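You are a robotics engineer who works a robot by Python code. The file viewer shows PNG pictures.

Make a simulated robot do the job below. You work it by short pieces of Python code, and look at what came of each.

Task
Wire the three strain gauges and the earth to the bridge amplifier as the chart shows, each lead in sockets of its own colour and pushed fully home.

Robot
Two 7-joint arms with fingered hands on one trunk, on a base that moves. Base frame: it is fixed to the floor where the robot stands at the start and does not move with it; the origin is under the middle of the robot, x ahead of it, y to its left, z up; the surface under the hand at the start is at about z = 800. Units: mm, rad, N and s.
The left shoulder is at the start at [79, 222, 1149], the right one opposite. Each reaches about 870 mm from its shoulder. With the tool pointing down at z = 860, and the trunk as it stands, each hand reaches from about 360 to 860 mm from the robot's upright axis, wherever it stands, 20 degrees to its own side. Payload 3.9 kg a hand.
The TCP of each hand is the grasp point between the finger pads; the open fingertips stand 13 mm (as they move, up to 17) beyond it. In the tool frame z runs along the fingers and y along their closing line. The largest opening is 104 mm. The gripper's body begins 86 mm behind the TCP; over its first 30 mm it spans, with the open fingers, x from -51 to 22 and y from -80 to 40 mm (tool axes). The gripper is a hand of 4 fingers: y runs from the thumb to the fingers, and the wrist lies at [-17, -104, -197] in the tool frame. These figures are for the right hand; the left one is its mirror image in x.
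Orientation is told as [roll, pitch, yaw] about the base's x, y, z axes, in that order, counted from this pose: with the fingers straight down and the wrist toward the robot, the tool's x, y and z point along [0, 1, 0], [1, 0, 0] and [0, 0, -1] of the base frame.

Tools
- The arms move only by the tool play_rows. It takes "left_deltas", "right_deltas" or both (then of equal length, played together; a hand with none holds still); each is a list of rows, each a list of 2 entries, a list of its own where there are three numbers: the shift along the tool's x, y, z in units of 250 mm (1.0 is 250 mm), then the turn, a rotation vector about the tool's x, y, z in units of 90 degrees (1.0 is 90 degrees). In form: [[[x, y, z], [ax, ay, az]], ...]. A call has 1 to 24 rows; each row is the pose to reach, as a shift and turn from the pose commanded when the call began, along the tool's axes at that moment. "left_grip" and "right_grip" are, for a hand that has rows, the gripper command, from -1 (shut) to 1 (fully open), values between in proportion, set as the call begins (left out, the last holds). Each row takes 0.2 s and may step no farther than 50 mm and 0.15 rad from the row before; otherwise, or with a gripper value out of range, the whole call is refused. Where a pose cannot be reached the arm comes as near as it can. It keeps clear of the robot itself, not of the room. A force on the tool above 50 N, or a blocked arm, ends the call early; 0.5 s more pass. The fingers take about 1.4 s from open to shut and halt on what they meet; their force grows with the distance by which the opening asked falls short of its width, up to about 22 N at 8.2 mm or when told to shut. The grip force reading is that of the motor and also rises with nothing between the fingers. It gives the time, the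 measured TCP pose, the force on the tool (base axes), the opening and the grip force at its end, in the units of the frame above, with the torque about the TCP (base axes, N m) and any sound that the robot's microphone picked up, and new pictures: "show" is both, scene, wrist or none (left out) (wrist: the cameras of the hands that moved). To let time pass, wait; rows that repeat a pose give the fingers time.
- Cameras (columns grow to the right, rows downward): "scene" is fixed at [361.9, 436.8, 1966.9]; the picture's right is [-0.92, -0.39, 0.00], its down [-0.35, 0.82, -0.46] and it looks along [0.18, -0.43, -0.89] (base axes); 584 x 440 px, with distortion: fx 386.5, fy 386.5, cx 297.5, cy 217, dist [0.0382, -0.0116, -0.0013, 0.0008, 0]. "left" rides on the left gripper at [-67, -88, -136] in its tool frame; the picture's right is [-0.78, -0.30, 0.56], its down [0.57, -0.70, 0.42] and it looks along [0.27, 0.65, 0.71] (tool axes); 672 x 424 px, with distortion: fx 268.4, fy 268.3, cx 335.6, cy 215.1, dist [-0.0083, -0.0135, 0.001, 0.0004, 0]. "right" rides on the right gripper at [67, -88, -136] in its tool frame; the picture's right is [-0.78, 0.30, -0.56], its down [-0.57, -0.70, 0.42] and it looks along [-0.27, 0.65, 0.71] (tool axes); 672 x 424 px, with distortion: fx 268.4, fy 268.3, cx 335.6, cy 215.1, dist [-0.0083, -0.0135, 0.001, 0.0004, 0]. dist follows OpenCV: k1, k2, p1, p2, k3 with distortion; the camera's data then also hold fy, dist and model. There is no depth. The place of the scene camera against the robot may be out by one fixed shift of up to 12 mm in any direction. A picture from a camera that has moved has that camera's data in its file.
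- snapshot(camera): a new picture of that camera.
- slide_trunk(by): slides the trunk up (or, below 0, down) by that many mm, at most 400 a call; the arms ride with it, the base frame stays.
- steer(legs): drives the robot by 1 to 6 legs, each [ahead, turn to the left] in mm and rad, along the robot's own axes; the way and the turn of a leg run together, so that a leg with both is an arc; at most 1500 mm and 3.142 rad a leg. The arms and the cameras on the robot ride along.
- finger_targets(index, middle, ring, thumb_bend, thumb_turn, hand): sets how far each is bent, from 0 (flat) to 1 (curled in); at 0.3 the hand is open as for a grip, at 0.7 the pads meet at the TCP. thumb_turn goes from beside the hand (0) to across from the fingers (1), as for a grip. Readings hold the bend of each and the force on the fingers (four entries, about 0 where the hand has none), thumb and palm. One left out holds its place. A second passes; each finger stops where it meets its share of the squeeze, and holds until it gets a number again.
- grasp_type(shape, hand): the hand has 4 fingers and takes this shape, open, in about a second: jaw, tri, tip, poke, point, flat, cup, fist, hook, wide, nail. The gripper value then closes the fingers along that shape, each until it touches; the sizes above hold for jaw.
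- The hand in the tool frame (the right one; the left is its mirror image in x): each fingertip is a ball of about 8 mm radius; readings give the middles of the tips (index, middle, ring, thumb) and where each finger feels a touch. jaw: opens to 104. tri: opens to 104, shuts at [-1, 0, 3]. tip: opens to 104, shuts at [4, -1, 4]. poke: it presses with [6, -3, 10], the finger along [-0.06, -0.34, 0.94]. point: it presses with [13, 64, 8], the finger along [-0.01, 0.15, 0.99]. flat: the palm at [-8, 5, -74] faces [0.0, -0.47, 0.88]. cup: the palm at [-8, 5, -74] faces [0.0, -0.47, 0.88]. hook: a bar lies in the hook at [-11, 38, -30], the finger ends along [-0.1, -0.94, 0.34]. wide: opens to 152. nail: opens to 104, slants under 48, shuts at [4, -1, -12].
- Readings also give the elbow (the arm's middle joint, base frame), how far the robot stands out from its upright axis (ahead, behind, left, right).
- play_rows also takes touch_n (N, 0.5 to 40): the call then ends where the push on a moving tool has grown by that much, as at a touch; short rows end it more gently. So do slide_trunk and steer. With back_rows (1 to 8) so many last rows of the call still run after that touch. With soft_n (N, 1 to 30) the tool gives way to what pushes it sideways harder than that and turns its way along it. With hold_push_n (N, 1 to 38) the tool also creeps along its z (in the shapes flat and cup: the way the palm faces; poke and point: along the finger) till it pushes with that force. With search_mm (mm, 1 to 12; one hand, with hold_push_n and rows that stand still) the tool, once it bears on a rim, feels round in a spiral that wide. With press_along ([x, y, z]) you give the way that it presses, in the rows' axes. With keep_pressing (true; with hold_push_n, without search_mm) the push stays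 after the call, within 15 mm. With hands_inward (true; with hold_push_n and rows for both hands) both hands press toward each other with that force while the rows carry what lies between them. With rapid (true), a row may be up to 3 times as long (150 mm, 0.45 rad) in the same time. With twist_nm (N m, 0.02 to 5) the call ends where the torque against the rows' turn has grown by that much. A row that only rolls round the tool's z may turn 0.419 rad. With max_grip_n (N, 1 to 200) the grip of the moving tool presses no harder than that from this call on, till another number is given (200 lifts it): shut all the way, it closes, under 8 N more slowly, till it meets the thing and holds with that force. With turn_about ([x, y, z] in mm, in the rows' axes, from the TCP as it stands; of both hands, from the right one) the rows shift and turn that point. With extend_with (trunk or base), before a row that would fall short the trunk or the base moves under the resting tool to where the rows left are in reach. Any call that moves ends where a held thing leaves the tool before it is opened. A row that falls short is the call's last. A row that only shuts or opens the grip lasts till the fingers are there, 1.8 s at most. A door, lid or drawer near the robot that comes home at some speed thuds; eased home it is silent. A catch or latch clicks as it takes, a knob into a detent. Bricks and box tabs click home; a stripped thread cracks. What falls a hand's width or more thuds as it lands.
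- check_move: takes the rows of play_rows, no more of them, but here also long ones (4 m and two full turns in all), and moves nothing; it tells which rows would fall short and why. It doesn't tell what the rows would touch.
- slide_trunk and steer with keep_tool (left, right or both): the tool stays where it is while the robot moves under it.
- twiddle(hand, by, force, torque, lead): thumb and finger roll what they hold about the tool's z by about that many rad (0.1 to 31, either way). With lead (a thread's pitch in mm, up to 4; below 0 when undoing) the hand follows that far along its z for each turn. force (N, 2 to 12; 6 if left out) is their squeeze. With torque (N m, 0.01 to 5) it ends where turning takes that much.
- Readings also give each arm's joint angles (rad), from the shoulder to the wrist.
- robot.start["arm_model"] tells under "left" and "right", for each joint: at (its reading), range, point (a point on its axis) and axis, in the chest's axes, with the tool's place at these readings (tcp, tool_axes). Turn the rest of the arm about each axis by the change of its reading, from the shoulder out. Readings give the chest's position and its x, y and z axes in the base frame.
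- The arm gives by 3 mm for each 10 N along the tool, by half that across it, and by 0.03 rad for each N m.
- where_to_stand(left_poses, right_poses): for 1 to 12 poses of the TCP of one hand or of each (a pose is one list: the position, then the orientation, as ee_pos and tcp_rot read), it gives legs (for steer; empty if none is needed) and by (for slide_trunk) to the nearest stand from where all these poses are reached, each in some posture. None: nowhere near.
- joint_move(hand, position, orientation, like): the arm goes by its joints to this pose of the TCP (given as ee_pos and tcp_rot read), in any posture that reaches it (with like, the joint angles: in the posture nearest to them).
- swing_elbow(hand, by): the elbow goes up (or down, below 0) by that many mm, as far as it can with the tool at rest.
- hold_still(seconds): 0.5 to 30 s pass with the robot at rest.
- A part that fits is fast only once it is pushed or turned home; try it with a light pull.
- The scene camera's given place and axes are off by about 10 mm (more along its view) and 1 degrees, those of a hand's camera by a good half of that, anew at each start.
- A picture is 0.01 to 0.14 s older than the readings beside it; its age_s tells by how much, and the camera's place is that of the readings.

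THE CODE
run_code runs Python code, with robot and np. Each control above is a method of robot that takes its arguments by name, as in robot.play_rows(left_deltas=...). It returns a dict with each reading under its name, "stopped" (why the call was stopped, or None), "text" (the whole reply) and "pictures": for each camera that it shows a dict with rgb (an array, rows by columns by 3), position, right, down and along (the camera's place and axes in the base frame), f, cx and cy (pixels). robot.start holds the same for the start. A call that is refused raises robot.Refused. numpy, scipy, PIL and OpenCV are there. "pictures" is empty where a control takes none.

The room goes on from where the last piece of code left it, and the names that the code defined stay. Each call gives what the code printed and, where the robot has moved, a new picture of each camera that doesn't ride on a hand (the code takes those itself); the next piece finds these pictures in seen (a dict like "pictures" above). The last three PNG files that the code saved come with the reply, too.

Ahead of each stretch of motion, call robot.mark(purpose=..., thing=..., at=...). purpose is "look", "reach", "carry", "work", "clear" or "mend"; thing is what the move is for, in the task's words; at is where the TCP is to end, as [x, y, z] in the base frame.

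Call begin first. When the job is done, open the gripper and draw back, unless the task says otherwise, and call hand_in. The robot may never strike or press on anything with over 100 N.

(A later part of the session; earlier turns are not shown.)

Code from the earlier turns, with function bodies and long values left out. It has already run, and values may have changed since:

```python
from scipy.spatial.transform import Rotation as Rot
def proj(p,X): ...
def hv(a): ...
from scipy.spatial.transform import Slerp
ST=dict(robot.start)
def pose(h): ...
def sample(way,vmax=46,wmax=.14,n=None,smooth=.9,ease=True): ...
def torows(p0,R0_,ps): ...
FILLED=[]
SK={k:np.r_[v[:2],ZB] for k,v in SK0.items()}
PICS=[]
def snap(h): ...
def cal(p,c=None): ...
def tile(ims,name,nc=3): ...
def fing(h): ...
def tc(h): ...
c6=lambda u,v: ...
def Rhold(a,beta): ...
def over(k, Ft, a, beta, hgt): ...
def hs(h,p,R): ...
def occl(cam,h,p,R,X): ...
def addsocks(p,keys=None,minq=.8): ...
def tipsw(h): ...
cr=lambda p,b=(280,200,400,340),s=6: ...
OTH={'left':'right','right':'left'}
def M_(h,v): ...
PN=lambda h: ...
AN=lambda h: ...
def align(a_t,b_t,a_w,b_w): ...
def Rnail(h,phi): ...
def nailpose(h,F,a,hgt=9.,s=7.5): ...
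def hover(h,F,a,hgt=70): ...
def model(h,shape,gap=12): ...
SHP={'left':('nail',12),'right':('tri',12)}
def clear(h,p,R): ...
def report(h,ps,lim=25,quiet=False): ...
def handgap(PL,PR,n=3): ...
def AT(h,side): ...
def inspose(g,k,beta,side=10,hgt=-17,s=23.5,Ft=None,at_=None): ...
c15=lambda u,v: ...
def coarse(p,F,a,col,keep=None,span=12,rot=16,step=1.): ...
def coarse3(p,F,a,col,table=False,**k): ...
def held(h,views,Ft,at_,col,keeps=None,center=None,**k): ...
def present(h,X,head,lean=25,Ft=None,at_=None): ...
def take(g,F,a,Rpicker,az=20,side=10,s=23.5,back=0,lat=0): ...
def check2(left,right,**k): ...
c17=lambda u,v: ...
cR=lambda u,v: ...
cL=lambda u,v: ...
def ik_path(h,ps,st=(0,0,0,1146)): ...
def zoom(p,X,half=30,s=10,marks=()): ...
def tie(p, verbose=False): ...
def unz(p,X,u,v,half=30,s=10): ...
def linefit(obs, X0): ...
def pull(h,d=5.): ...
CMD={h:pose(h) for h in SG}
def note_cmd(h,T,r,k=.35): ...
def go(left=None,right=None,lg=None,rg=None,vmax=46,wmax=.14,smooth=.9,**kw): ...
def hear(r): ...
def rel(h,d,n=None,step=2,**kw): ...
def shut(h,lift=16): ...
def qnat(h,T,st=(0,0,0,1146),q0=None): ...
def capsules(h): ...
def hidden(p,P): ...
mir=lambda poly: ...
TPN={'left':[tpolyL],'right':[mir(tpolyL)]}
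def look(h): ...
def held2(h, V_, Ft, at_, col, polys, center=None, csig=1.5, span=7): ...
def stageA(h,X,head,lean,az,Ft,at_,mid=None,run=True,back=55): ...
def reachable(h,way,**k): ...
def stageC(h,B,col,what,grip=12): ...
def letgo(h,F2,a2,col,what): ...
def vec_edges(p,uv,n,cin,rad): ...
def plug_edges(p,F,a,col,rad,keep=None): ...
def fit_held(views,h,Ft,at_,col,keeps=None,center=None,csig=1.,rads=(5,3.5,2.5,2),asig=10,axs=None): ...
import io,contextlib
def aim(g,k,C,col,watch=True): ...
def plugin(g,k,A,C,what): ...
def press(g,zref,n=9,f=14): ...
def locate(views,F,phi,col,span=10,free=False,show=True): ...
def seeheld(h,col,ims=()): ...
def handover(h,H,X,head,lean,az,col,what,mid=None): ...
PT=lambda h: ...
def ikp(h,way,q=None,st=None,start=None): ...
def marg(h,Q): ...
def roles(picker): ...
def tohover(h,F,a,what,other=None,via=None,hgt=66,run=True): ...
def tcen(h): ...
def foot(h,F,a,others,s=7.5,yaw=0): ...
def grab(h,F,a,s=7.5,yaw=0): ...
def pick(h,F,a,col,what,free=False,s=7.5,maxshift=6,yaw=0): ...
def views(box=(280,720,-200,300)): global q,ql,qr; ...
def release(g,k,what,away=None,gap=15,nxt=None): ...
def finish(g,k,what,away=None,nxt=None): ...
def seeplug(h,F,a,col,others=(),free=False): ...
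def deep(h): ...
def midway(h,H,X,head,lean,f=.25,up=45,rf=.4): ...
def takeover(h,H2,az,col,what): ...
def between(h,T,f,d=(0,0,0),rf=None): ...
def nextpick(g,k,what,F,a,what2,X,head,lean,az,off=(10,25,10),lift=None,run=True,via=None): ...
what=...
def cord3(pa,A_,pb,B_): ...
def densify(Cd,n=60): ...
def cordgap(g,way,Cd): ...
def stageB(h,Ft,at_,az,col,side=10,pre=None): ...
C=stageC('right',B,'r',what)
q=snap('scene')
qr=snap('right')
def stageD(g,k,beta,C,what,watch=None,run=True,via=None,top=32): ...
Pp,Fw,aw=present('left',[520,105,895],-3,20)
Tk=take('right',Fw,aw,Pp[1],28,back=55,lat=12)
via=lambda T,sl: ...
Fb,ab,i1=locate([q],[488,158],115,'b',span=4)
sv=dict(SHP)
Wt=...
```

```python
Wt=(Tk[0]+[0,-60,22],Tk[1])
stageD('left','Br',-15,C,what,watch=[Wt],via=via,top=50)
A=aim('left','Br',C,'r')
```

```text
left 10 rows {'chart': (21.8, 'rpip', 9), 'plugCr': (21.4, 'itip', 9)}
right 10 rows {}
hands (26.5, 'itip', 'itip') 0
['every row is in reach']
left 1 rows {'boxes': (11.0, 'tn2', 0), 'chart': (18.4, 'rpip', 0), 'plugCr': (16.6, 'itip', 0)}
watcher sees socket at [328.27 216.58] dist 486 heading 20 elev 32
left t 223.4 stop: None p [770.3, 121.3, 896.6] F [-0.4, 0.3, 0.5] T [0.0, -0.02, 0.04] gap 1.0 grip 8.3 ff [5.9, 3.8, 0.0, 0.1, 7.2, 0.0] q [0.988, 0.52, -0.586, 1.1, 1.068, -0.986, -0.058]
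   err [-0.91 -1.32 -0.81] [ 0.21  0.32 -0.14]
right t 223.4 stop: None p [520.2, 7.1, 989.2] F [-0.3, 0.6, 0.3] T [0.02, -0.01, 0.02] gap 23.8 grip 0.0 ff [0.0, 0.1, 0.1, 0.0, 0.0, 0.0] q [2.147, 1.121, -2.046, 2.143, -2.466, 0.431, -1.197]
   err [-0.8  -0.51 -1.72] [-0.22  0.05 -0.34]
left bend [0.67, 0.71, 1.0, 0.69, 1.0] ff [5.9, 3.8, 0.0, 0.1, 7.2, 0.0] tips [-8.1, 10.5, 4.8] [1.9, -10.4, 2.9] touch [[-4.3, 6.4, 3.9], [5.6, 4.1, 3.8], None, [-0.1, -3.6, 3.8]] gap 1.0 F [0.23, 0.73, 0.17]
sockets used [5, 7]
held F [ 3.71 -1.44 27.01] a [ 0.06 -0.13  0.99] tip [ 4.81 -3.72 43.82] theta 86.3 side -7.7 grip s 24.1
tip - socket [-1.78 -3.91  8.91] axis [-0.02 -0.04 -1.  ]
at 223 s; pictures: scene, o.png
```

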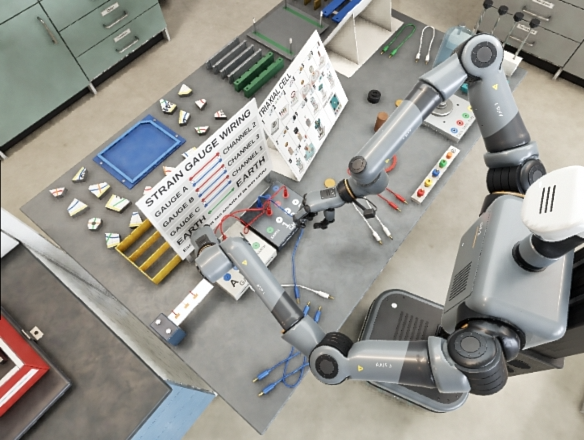

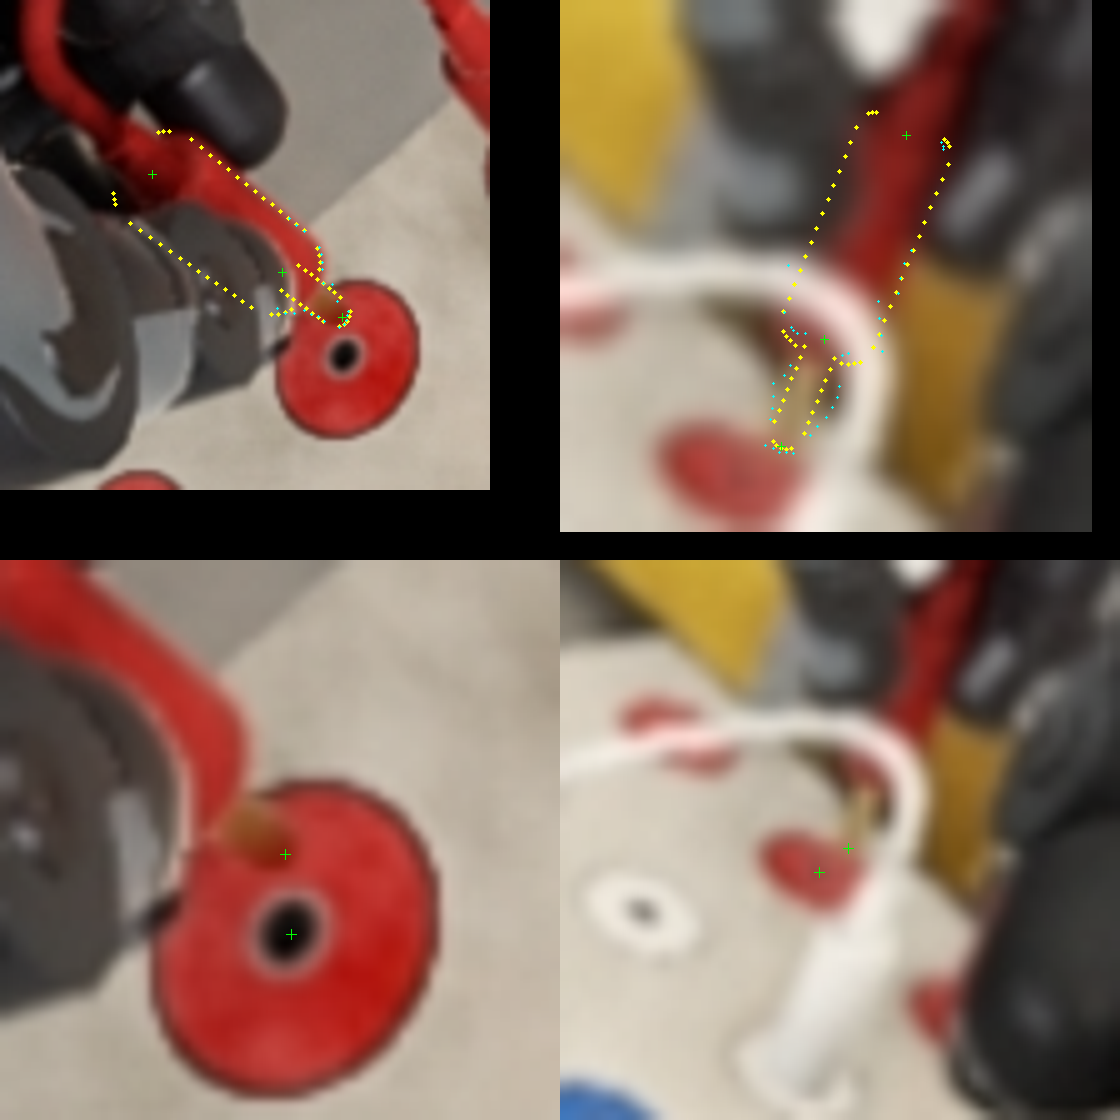

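```python
zref,ok=plugin('left','Br',A,C,what);print(ok);views()
```

```text
left t 224.2 stop: None p [770.1, 126.2, 889.8] F [0.0, -0.7, -0.2] T [-0.01, -0.01, -0.03] gap 2.2 grip 8.4 ff [5.8, 3.7, 0.0, 0.1, 7.3, 0.0] q [0.969, 0.525, -0.6, 1.119, 1.033, -0.963, -0.052]
   err [-1.75  1.53 -0.9 ] [-0.25 -0.05 -0.11]
left t 225.6 stop: None p [770.5, 124.7, 882.2] F [0.2, 0.5, 2.7] T [0.0, -0.05, 0.02] gap 2.1 grip 12.2 ff [7.4, 4.7, 0.0, 0.1, 9.5, 0.0] q [0.965, 0.517, -0.602, 1.101, 1.033, -0.948, -0.065]
depth 5.5
left t 227.6 stop: None p [771.2, 124.3, 870.0] F [2.0, 0.0, 8.2] T [-0.03, -0.03, -0.01] gap 3.4 grip 11.5 ff [9.4, 7.4, 0.1, 0.0, 11.5, 0.1] q [0.953, 0.504, -0.607, 1.079, 1.031, -0.92, -0.082]
  !! ['heard: snap']
depth 17.7
left bend [0.68, 0.71, 1.0, 0.68, 1.0] ff [9.4, 7.4, 0.1, 0.0, 11.5, 0.1] tips [-8.8, 10.3, 3.4] [1.4, -9.2, 1.9] touch [[-4.3, 5.5, 2.9], [5.6, 2.9, 6.4], None, [1.2, -4.3, 3.2]] gap 3.4 F [0.64, 0.09, 7.25]
True
at 228 s; pictures: scene, p.png, o.png
```

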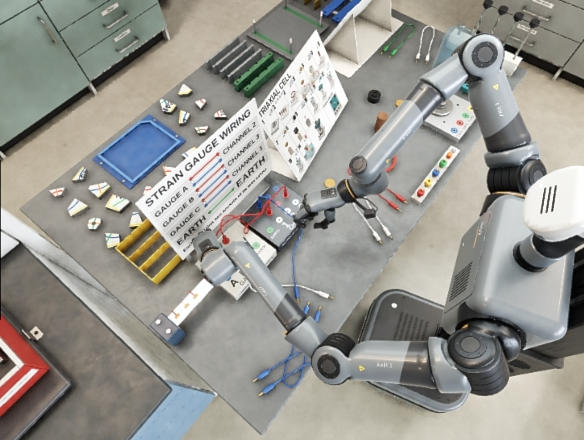

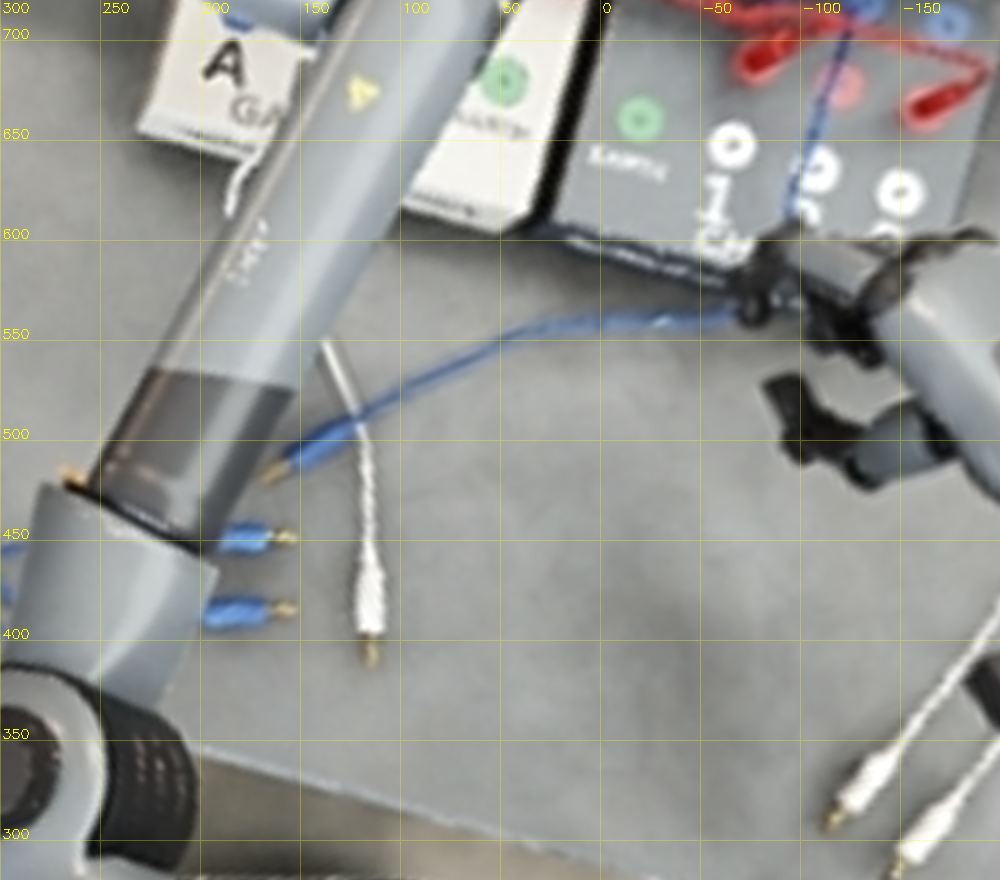

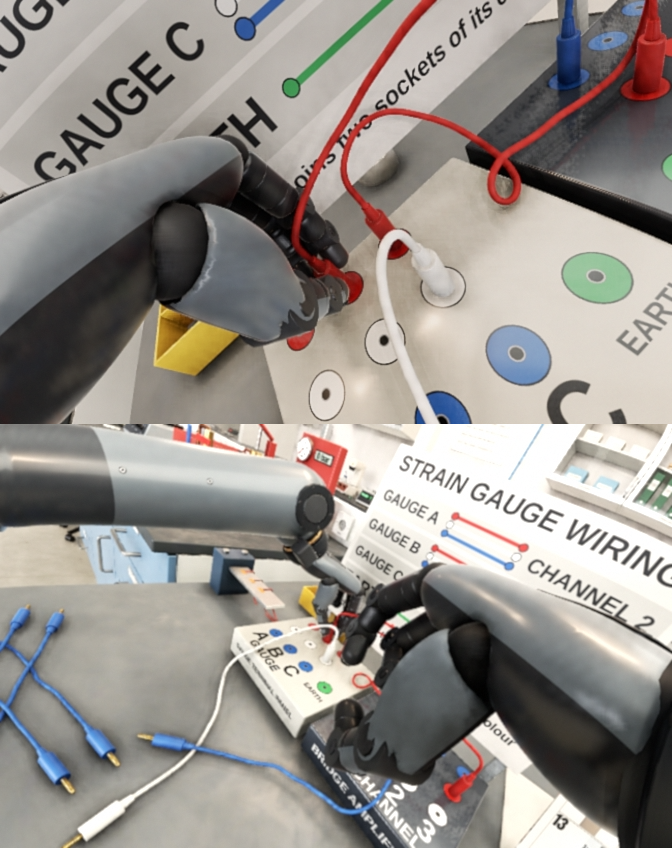

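```python
Fb,ab,i1=locate([qr,q],Fb,122,'b',span=6,free=True);tile(i1,'p.png')
B2f,a2f,_=locate([qr],[449,164],-90,'b',span=6);B2n,a2n,_=locate([qr],[412,165],-88,'b',span=6)
foot('left',Fb,hv(np.rad2deg(np.arctan2(ab[1],ab[0]))),[(B2f,a2f),(B2n,a2n)])
p,R=CMD['left'];Hh=hover('left',Fb,ab,66);sl=Slerp([0,1],Rot.from_matrix([R,Hh[1]]))
away=[(p+[-25,8,100],sl(.05).as_matrix()),(p+[-120,35,110],sl(.35).as_matrix())]
print(marg('left',ikp('left',away+[Hh,nailpose('left',Fb,ab)])))
if finish('left','Br',what,away):
    what='blue lead, second plug';robot.mark(purpose='reach',thing=what,at=nailpose('left',Fb,ab)[0].tolist())
    roles('left');tohover('left',Fb,ab,what,run=False)
```

```text
plug [490.13 153.87 805.66] phi 120.1 tilt 2.9 q 0.97
plug [453.54 166.2  805.17] phi -89.9 tilt -0.0 q 0.93
plug [416.84 166.94 805.17] phi -87.8 tilt -0.0 q 0.97
footprint [(18.6, 'rdip'), (46.1, 'tip_')]
m0.06(j6) |q6|min 1.00 e0
pull: rose 0.0 F [1.83, 0.19, -2.21]
left bend [0.64, 0.64, 0.95, 0.63, 1.0] ff [0.0, 0.0, 0.1, 0.0, 0.1, 0.0] tips [-7.8, 15.9, 3.2] [0.3, -16.4, 1.8] touch [[-4.1, 6.0, 4.1], [6.1, 3.0, 5.5], None, [0.5, -3.7, 3.7]] gap 17.8 F [0.76, 0.2, -0.73]
left t 233.0 stop: None p [650.0, 161.0, 992.2] F [-0.1, -0.8, 0.2] T [-0.01, -0.04, 0.03] gap 16.9 grip 0.2 ff [0.1, 0.0, 0.1, 0.0, 0.0, 0.1] q [0.742, 0.777, -0.497, 1.895, 0.689, -1.433, 0.747]
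   err [-0.98  0.97  1.18] [-0.23 -0.09  0.23]
left 8 rows {}
right 8 rows {}
hands (34.9, 'cam', 'tip_') 6
['every row is in reach']
left 1 rows {'table': (1.0, 'itip', 0)}
other hand at pick [(38.7, 'cam', 'tn1')]
at 236 s; pictures: scene, p.png
```

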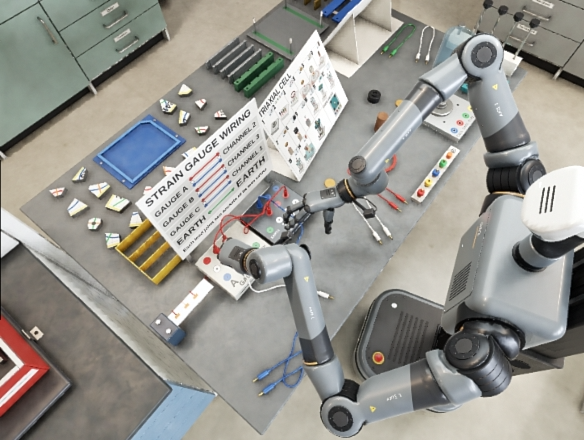

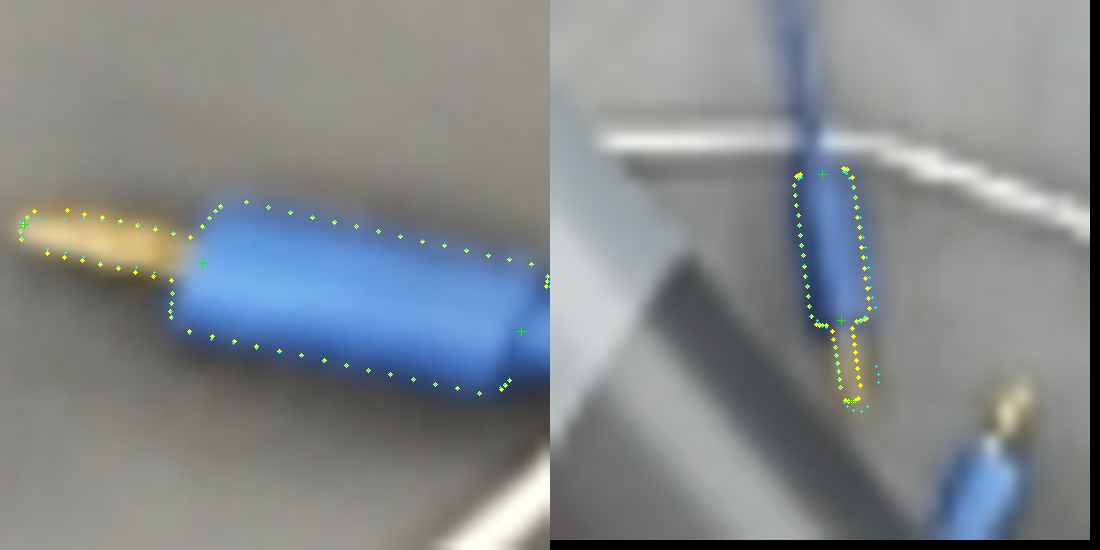

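```python
tohover('left',Fb,hv(120),what,other=[CMD['right']])
F1,a1=seeplug('left',Fb,hv(120),'b',[(B2f,a2f)])
```

```text
left 8 rows {}
right 8 rows {}
hands (35.0, 'cam', 'tip_') 6
['every row is in reach']
left 1 rows {'table': (1.0, 'itip', 0)}
other hand at pick [(38.8, 'cam', 'tn1')]
left t 240.1 stop: None p [470.0, 152.4, 852.8] F [1.4, -0.5, -0.6] T [-0.01, -0.01, -0.01] gap 23.6 grip 0.1 ff [0.0, 0.1, 0.0, 0.0, 0.1, 0.0] q [0.489, 0.764, -0.927, 2.269, 0.218, -2.007, 1.799]
   err [-1.57 -0.37 -0.17] [ 0.08 -0.09  0.02]
right t 240.1 stop: None p [522.0, 7.6, 989.6] F [-0.8, 0.1, -0.3] T [0.03, 0.01, -0.02] gap 26.3 grip 0.1 ff [0.0, 0.1, 0.0, 0.1, 0.0, 0.0] q [2.149, 1.119, -2.046, 2.142, -2.464, 0.429, -1.197]
   err [ 1.28  0.17 -0.72] [ 0.04  0.16 -0.09]
plug [489.32 156.12 805.17] phi 121.6 tilt -0.0 q 0.84
footprint [(17.9, 'rdip')]
at 240 s; pictures: scene, o.png
```

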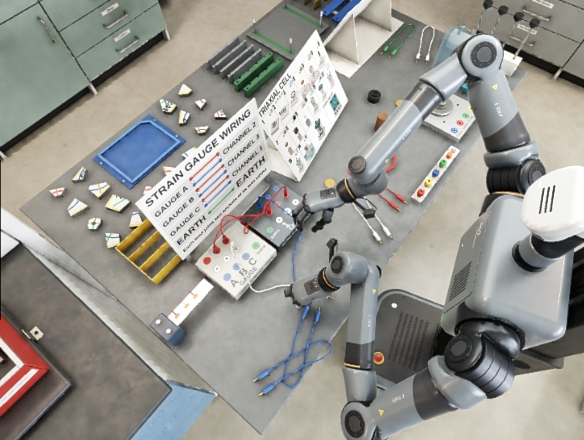

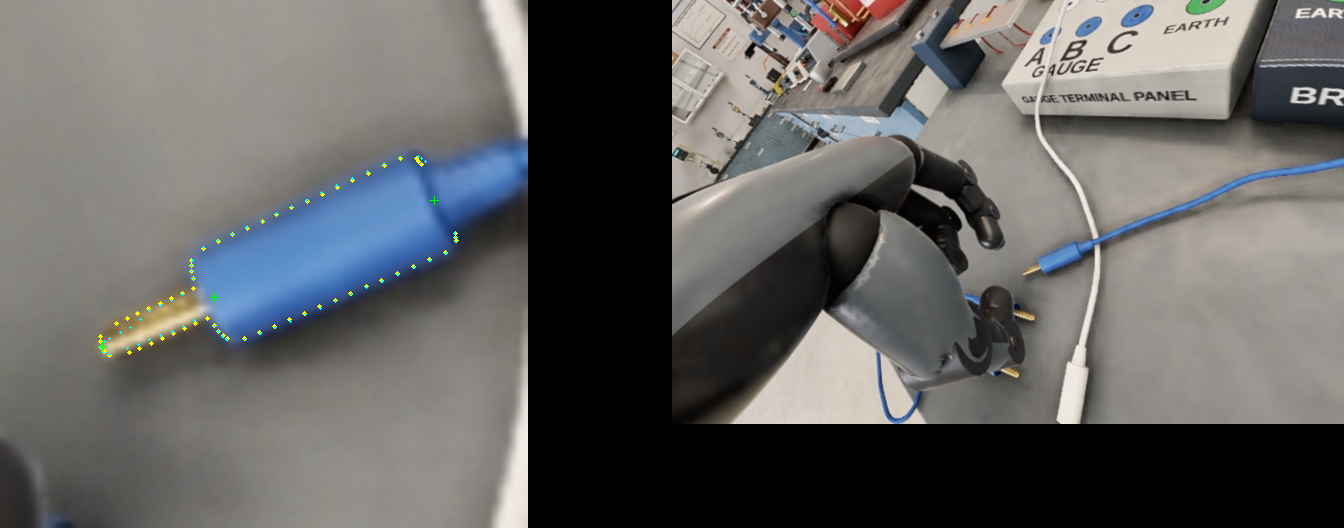

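```python
def check2(left,right,**k):
    global OKCHK
    n=max(len(sample([pose(h)]+w,**k)) for h,w in (('left',left),('right',right)))
    PS={h:sample([pose(h)]+w,n=n,**k) for h,w in (('left',left),('right',right))}
    for h in PS: report(h,PS[h])
    g=[handgap(a,b,1)[0] for a,b in zip(PS['left'],PS['right'])];i=int(np.argmin([x[0] for x in g]));print('hands',g[i],i)
    idx=np.unique(np.linspace(0,n-1,min(24,n)).round().astype(int))
    r=robot.check_move(**{h+'_deltas':torows(*pose(h),[PS[h][i] for i in idx]) for h in PS});print([l for l in r['text'].split('\n') if 'fingertips' not in l])
    OKCHK='every row is in reach' in r['text'] and g[i][0]>8;return PS
def handover(h,H,X,head,lean,az,col,what,mid=None):
    stageA(h,X,head,lean,az,*H,mid=mid,run=False)
    if not OKCHK: print('NOT RUN');return None
    robot.mark(purpose='carry',thing=what,at=list(X))
    with contextlib.redirect_stdout(io.StringIO()) as f: stageA(h,X,head,lean,az,*H,mid=mid)
    print('\n'.join(f.getvalue().split('\n')[4:]))
    if ST['stopped']: return None
    V_=look(h);Ft,at_,ims=held2(h,V_,*H,col,TPN[h]);tile(ims+[cr(V_[0],(250,120,550,380) if h=='left' else (121,120,421,380),2),cr(V_[1],(186,150,486,410),2)],'p.png',2)
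    P=pose(h);print('plug axis',P[1]@at_);return Ft,at_
X=[510,115,895];H=H2=None
if reachable('left',[nailpose('left',F1,a1)]):
    H=pick('left',F1,a1,'b',what)
    if H and deep('left'): H2=handover('left',H,X,-3,22,30,'b',what,mid=midway('left',H,X,-3,22,f=.4,up=25))
```

```text
plug [489.32 156.11 805.17] phi 121.6 tilt -0.0 q 0.85
left t 240.9 stop: None p [491.8, 153.8, 806.0] F [0.7, -0.5, 0.2] T [0.0, 0.02, 0.0] gap 23.2 grip 0.1 ff [0.0, 0.1, 0.0, 0.1, 0.0, 0.1] q [0.483, 0.749, -0.983, 2.129, 0.187, -1.887, 1.829]
   err [ 1.22  0.14 -0.97] [ 0.21  0.11 -0.12]
left t 242.8 stop: stopped in row 6 (left hand): the force on the tool changed by as much as was asked; the commanded pose now lies on the row's line, as far along as the tool got p [491.4, 153.2, 795.3] F [-0.3, 1.1, 1.4] T [0.04, -0.03, 0.04] gap 23.3 grip 0.0 ff [0.6, 0.0, 0.1, 0.0, 0.3, 0.1] q [0.475, 0.735, -0.998, 2.101, 0.166, -1.868, 1.843]
  !! ["stopped in row 6 (left hand): the force on the tool changed by as much as was asked; the commanded pose now lies on the row's line, as far along as the tool got"]
left bend [0.72, 0.93, 0.95, 0.5, 1.0] ff [0.6, 0.0, 0.1, 0.0, 0.3, 0.1] tips [-8.3, 17.2, -12.2] [-1.3, -20.1, -13.0] touch [[-9.1, 17.8, -5.0], None, None, [-6.4, -14.4, -4.9]] gap 23.3 F [0.76, 0.2, -0.73]
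(array([509.67, 158.8 , 807.48]), array([477.57, 138.56, 808.3 ])) aim [493.24 149.72 805.17]
tips above table 8.7
left t 244.7 stop: None p [491.5, 152.9, 794.8] F [-0.5, -0.6, 3.4] T [-0.02, -0.02, 0.03] gap 8.6 grip 5.5 ff [4.8, 0.0, 0.0, 0.0, 5.0, 0.1] q [0.475, 0.733, -0.998, 2.1, 0.164, -1.866, 1.843]
left bend [0.75, 0.99, 1.0, 0.5, 1.0] ff [4.8, 0.0, 0.0, 0.0, 5.0, 0.1] tips [-8.2, 9.0, -11.6] [-1.2, -14.1, -14.0] touch [[-7.1, 4.7, -10.5], None, None, [-3.0, -7.6, -10.8]] gap 8.6 F [-0.65, -0.05, 3.0]
left t 245.6 stop: None p [488.6, 153.3, 809.1] F [-0.6, 0.0, -0.7] T [-0.01, -0.02, 0.02] gap 8.0 grip 5.2 ff [3.4, 0.0, 0.0, 0.0, 3.4, 0.0] q [0.482, 0.737, -0.974, 2.128, 0.18, -1.901, 1.829]
left bend [0.75, 1.0, 1.0, 0.5, 1.0] ff [3.4, 0.0, 0.0, 0.0, 3.4, 0.0] tips [-8.2, 9.0, -11.6] [-0.6, -14.7, -14.4] touch [[-7.6, 3.6, -11.8], None, None, [-2.2, -8.0, -11.9]] gap 8.0 F [-0.65, -0.05, 3.0]
held F [  1.8    1.21 -11.29] a [ 0.97  0.24 -0.02] tip [ 18.3    5.32 -11.62] theta -1.1 side 14.0 grip s 6.7
touch z -11.9
left 12 rows {'table': (21.9, 'itip', 0)}
right 12 rows {}
hands (28.1, 'cam', 'tn1') 0
['every row is in reach']
left t 248.3 stop: None p [509.5, 103.3, 892.1] F [1.4, -0.8, -0.3] T [-0.01, -0.03, 0.0] gap 8.0 grip 4.8 ff [3.3, 0.1, 0.0, 0.0, 3.2, 0.1] q [0.003, 0.939, -0.346, 2.206, 1.234, -0.606, 1.14]
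   err [ 0.83 -0.48 -0.78] [-0.01 -0.03 -0.07]
right t 248.3 stop: None p [510.0, 75.0, 968.4] F [0.7, 0.0, 1.0] T [0.02, 0.02, -0.01] gap 26.4 grip 0.2 ff [0.0, 0.0, 0.0, 0.0, 0.0, 0.1] q [1.979, 0.937, -1.859, 2.094, -2.587, 0.585, -1.084]
   err [-1.16 -0.13  0.79] [-0.22 -0.14  0.  ]
left bend [0.75, 1.0, 1.0, 0.5, 1.0] ff [3.3, 0.1, 0.0, 0.0, 3.2, 0.1] tips [-8.2, 9.0, -11.6] [-1.5, -13.9, -13.6] touch [[-7.5, 2.6, -12.2], None, None, [-1.6, -8.7, -12.2]] gap 8.0 F [-0.65, -0.05, 3.0]

held F [  3.39  -2.16 -11.36] a [ 0.97  0.23 -0.08] tip [ 19.87   1.78 -12.75] theta -4.8 side 13.4 grip s None
plug axis [ 0.01  0.43 -0.9 ]
at 249 s; pictures: scene, o.png, p.png
```

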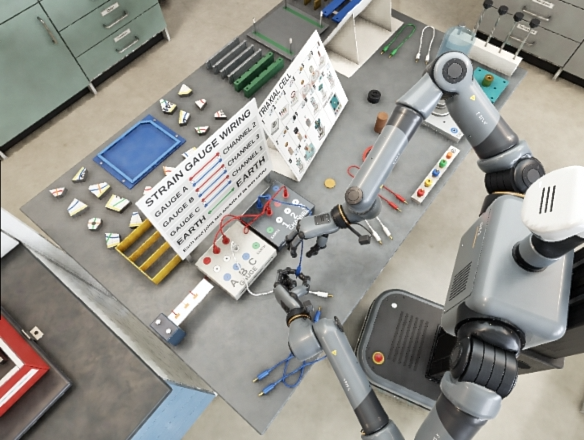

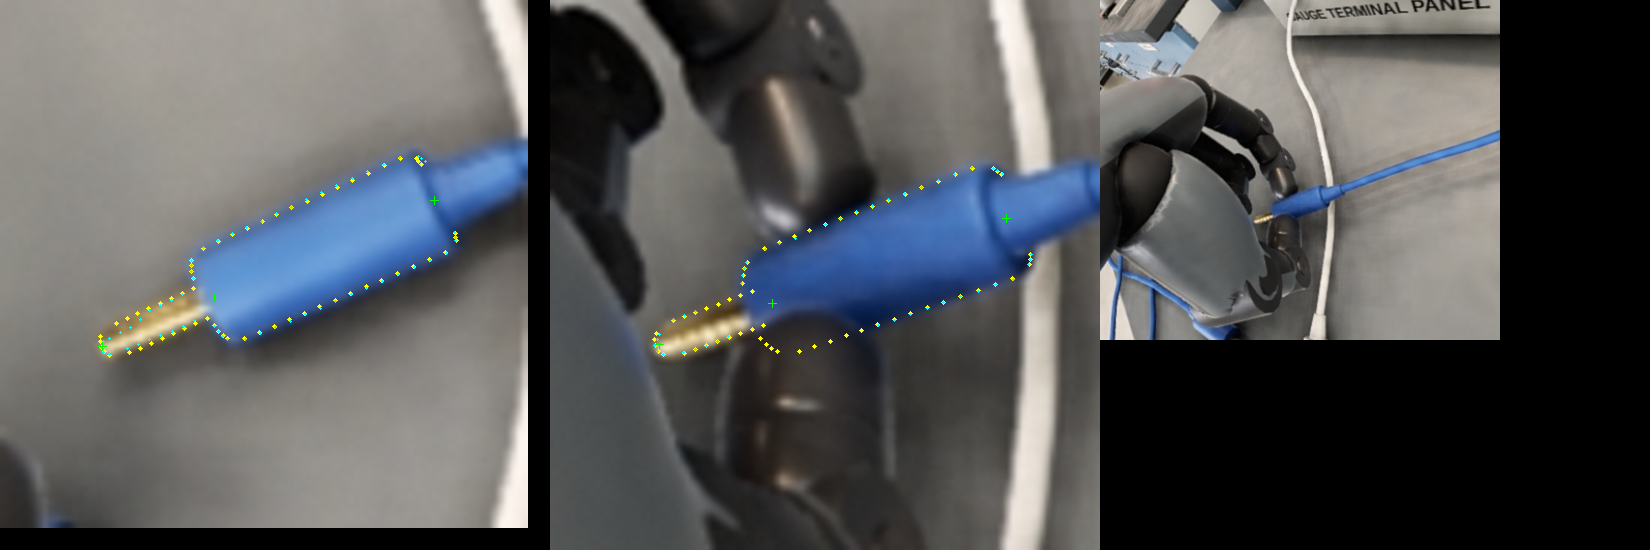

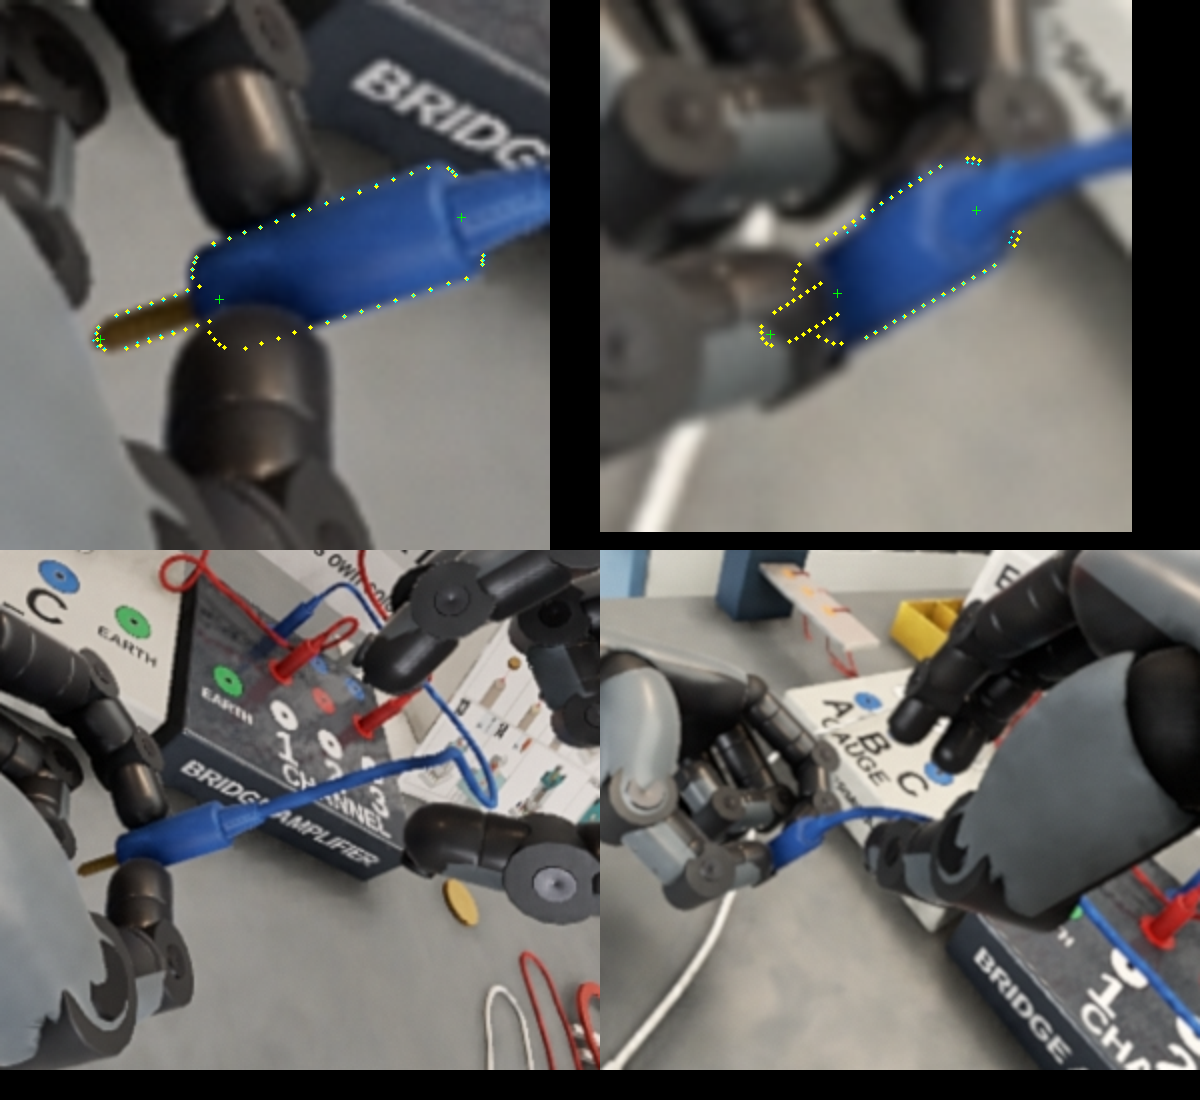

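```python
B,C=takeover('left',H2,30,'b',what)
if C:
    for b in (15,30): stageD('right','Cb',b,C,what,run=False)
```

```text
gap [(1.5, 'tip_', 'tn1'), (2.1, 'itip', 'mn')]
right t 249.8 stop: None p [507.4, 103.3, 918.1] F [0.4, -0.3, -0.7] T [0.0, 0.01, -0.04] gap 26.4 grip 0.0 ff [0.0, 0.1, 0.1, 0.1, 0.0, 0.1] q [1.773, 0.819, -1.777, 2.051, -2.796, 0.691, -0.958]
   err [ 3.22 -0.84 -0.37] [ 0.02  0.23 -0.2 ]
left bend [0.75, 1.0, 1.0, 0.5, 1.0] ff [3.4, 0.0, 0.0, 0.0, 3.5, 0.0] tips [-8.2, 9.0, -11.6] [-1.5, -13.9, -13.6] touch [[-6.7, 3.2, -11.7], None, None, [-2.0, -8.4, -11.4]] gap 7.9 F [-0.65, -0.05, 3.0]
held F [  3.38  -1.79 -10.47] a [0.97 0.26 0.06] tip [19.79  2.55 -9.54] theta 3.3 side 14.8 grip s None
in placer [-1.3  -5.58 26.77] [-0.13 -0.21  0.97] off [ 3.79 -1.86  0.02]
right bend [0.7, 0.67, 0.99, 0.7, 1.0] ff [5.6, 7.5, 0.1, 0.0, 14.7, 0.1] tips [6.1, 7.0, 3.7] [-2.2, -8.4, 3.2] touch [[3.9, 5.5, 2.9], [-6.2, 8.2, 3.8], None, [-1.8, -3.9, 6.3]] gap 0.0 F [-0.84, -1.77, 0.54]
left bend [0.75, 0.99, 1.0, 0.5, 1.0] ff [5.2, 0.1, 0.1, 0.0, 7.0, 0.1] tips [-8.2, 9.0, -11.6] [0.4, -13.6, -14.5] touch [[-5.9, 3.7, -10.6], None, None, [-3.0, -12.2, -11.5]] gap 7.1 F [0.75, 1.51, -0.65]
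right bend [0.7, 0.67, 1.0, 0.7, 1.0] ff [5.4, 6.8, 0.0, 0.1, 9.9, 0.0] tips [6.4, 8.4, 4.0] [0.1, -7.9, 3.1] touch [[3.6, 6.1, 3.2], [-6.9, 8.0, 4.4], None, [-1.7, -1.9, 3.7]] gap 0.0 F [-0.84, -1.77, 0.54]
held F [-4.08  0.19 30.07] a [-0.09 -0.09  0.99] tip [-5.6  -1.26 46.93] theta 84.8 side -4.9 grip s 26.1
left 7 rows {}
right 7 rows {'plugCw': (24.2, 'mtip', 6)}
hands (24.4, 'itip', 'in') 0
['every row is in reach']
right 1 rows {'boxes': (14.6, 'tn2', 0), 'plugCw': (9.9, 'mdip', 0)}
watcher sees socket at [303.79 145.06] dist 316 heading -28 elev 33
left 7 rows {}
right 7 rows {'plugCw': (22.6, 'mtip', 6)}
hands (24.3, 'itip', 'in') 0
['every row is in reach']
right 1 rows {'boxes': (14.6, 'tn2', 0), 'plugCw': (8.4, 'mdip', 0)}
watcher sees socket at [303.79 145.06] dist 316 heading -28 elev 33
at 255 s; pictures: scene, p.png, o.png
```

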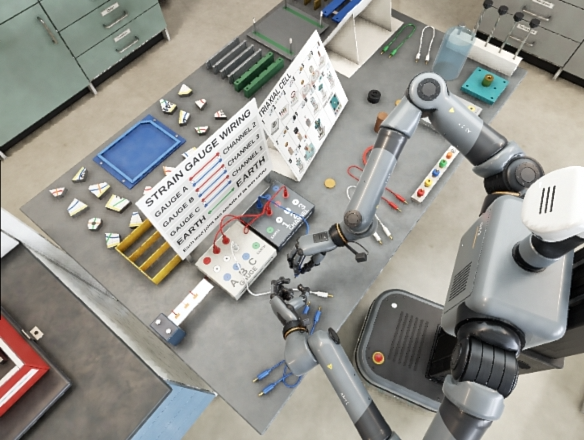

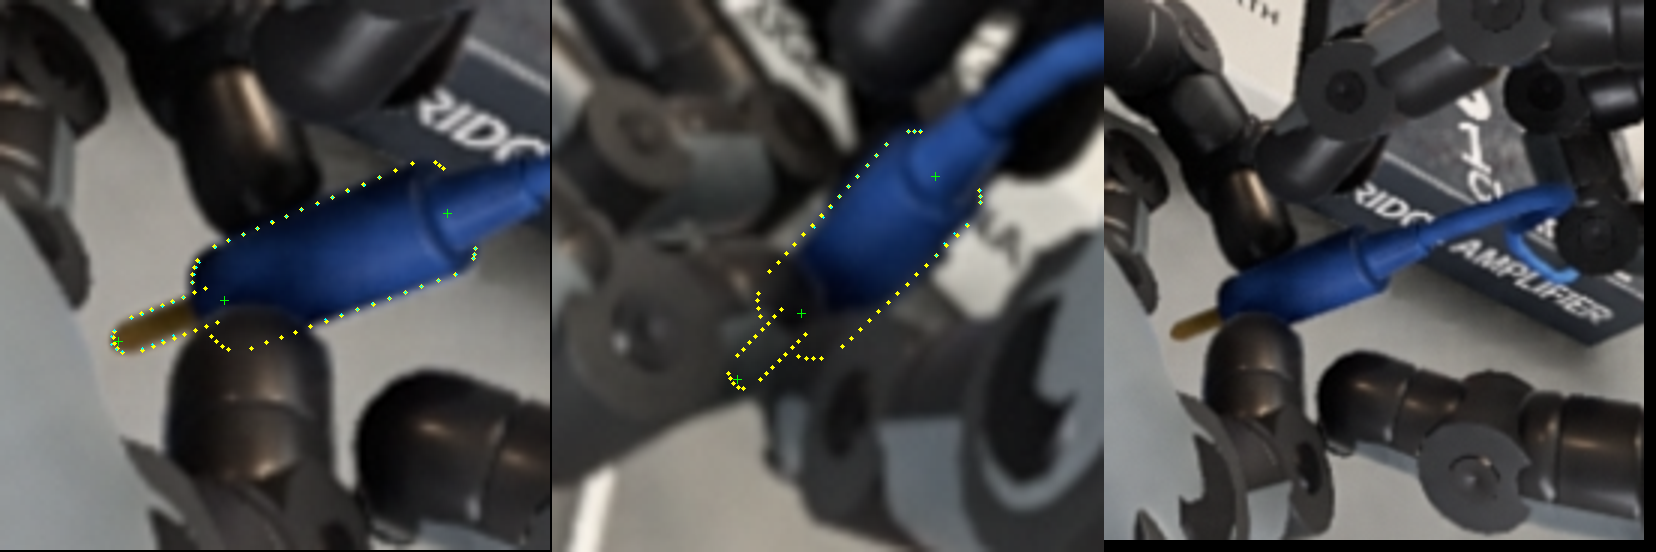

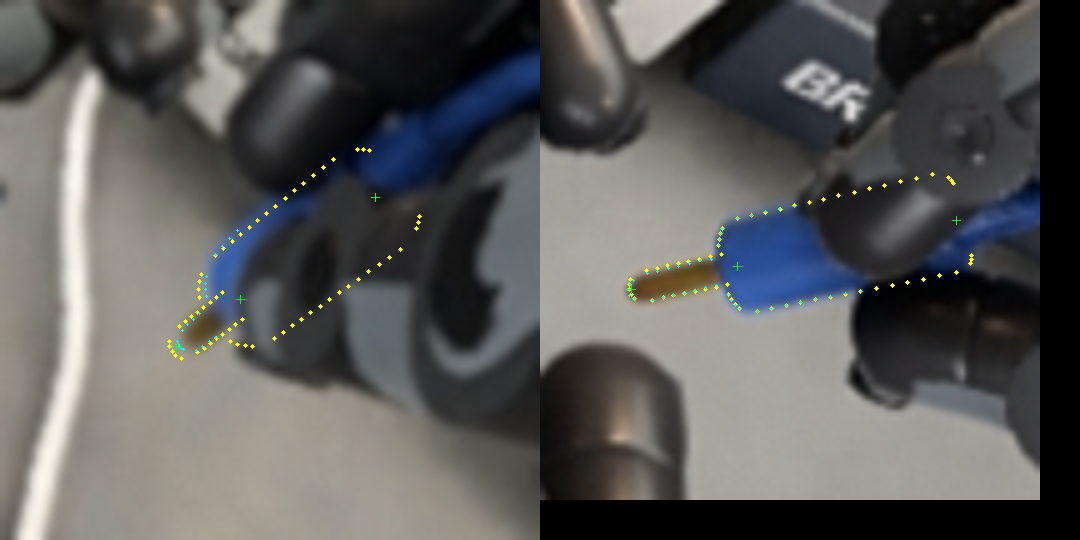

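```python
stageD('right','Cb',18,C,what)
A=aim('right','Cb',C,'b')
```

```text
left 7 rows {}
right 7 rows {'plugCw': (23.9, 'mtip', 6)}
hands (24.5, 'itip', 'in') 0
['every row is in reach']
right 1 rows {'boxes': (14.6, 'tn2', 0), 'plugCw': (9.4, 'mdip', 0)}
watcher sees socket at [303.79 145.06] dist 316 heading -28 elev 33
right t 256.7 stop: None p [680.2, 109.0, 901.9] F [-0.2, -0.4, -1.3] T [-0.01, 0.0, 0.01] gap 0.0 grip 8.5 ff [6.0, 10.4, 0.1, 0.1, 9.6, 0.1] q [1.866, 0.326, -1.967, 1.014, -1.63, 0.714, -1.868]
   err [1.69 1.48 1.7 ] [ 0.11 -0.07 -0.13]
right bend [0.71, 0.66, 1.0, 0.7, 1.0] ff [6.0, 10.4, 0.1, 0.1, 9.6, 0.1] tips [7.0, 6.6, 2.5] [-0.4, -6.1, 2.8] touch [[2.2, 7.0, 9.2], [-7.2, 10.1, 3.8], None, [-2.0, -0.5, 4.0]] gap 0.0 F [-0.84, -1.77, 0.54]
sockets used [7, 11]
held F [-4.8  -1.53 29.03] a [-0.17 -0.14  0.98] tip [-7.64 -3.92 45.62] theta 80.3 side -8.1 grip s 23.9
tip - socket [-0.9  -0.64 12.09] axis [-0.05 -0.08 -1.  ]
at 257 s; pictures: scene, o.png
```

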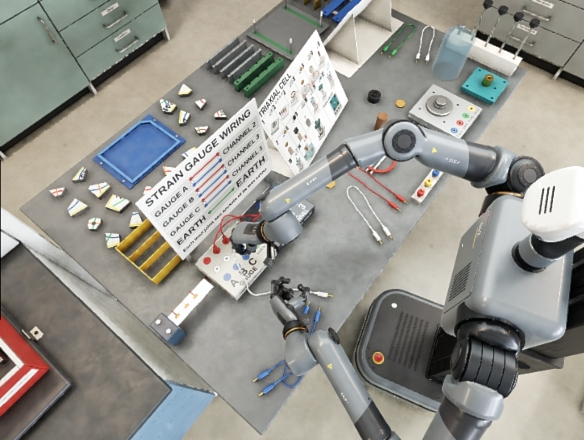

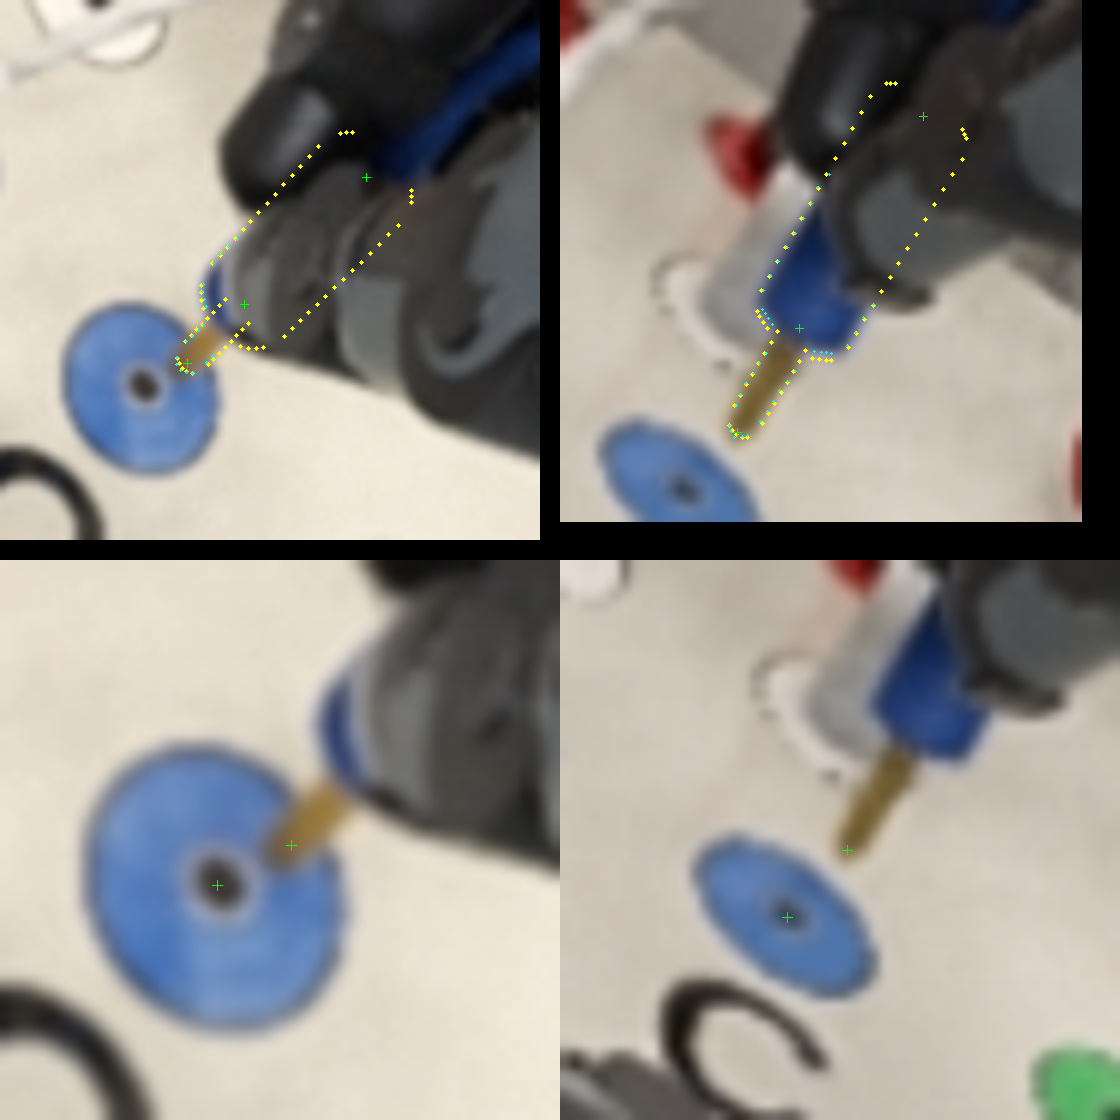

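```python
A=(A[0]+A[1]*0.8,A[1],A[2])
zref,ok=plugin('right','Cb',A,C,what);print(ok);views((280,720,0,500))
```

```text
right t 257.9 stop: None p [677.3, 105.8, 891.5] F [-0.1, 0.4, -0.5] T [-0.02, 0.06, -0.02] gap 0.0 grip 8.7 ff [6.6, 10.2, 0.1, 0.1, 9.1, 0.0] q [1.876, 0.351, -2.002, 1.087, -1.724, 0.635, -1.716]
   err [-0.82 -0.01 -0.58] [-0.25  0.08 -0.03]
right t 259.6 stop: stopped in row 4 (right hand): the force on the tool changed by as much as was asked; the commanded pose now lies on the row's line, as far along as the tool got p [678.0, 105.1, 886.6] F [0.0, 0.7, 0.2] T [0.0, -0.03, 0.03] gap 0.0 grip 12.2 ff [9.0, 12.9, 0.0, 0.1, 12.8, 0.0] q [1.868, 0.344, -2.004, 1.082, -1.731, 0.632, -1.71]
  !! ["stopped in row 4 (right hand): the force on the tool changed by as much as was asked; the commanded pose now lies on the row's line, as far along as the tool got"]
depth 4.1
right t 261.7 stop: None p [677.7, 106.5, 885.5] F [1.3, -0.6, 14.5] T [-0.06, -0.05, 0.05] gap 0.0 grip 12.0 ff [7.6, 14.1, 0.0, 0.0, 16.5, 0.0] q [1.862, 0.335, -2.009, 1.073, -1.747, 0.621, -1.691]
depth 5.2
right bend [0.7, 0.65, 1.0, 0.7, 1.0] ff [7.6, 14.1, 0.0, 0.0, 16.5, 0.0] tips [6.1, 7.2, 3.7] [0.5, -2.7, 1.8] touch [[4.5, 8.0, 7.0], [-6.8, 10.9, 4.5], None, [-0.2, 1.5, 4.4]] gap 0.0 F [1.0, -0.6, 11.19]
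False
at 263 s; pictures: scene, p.png, o.png
```

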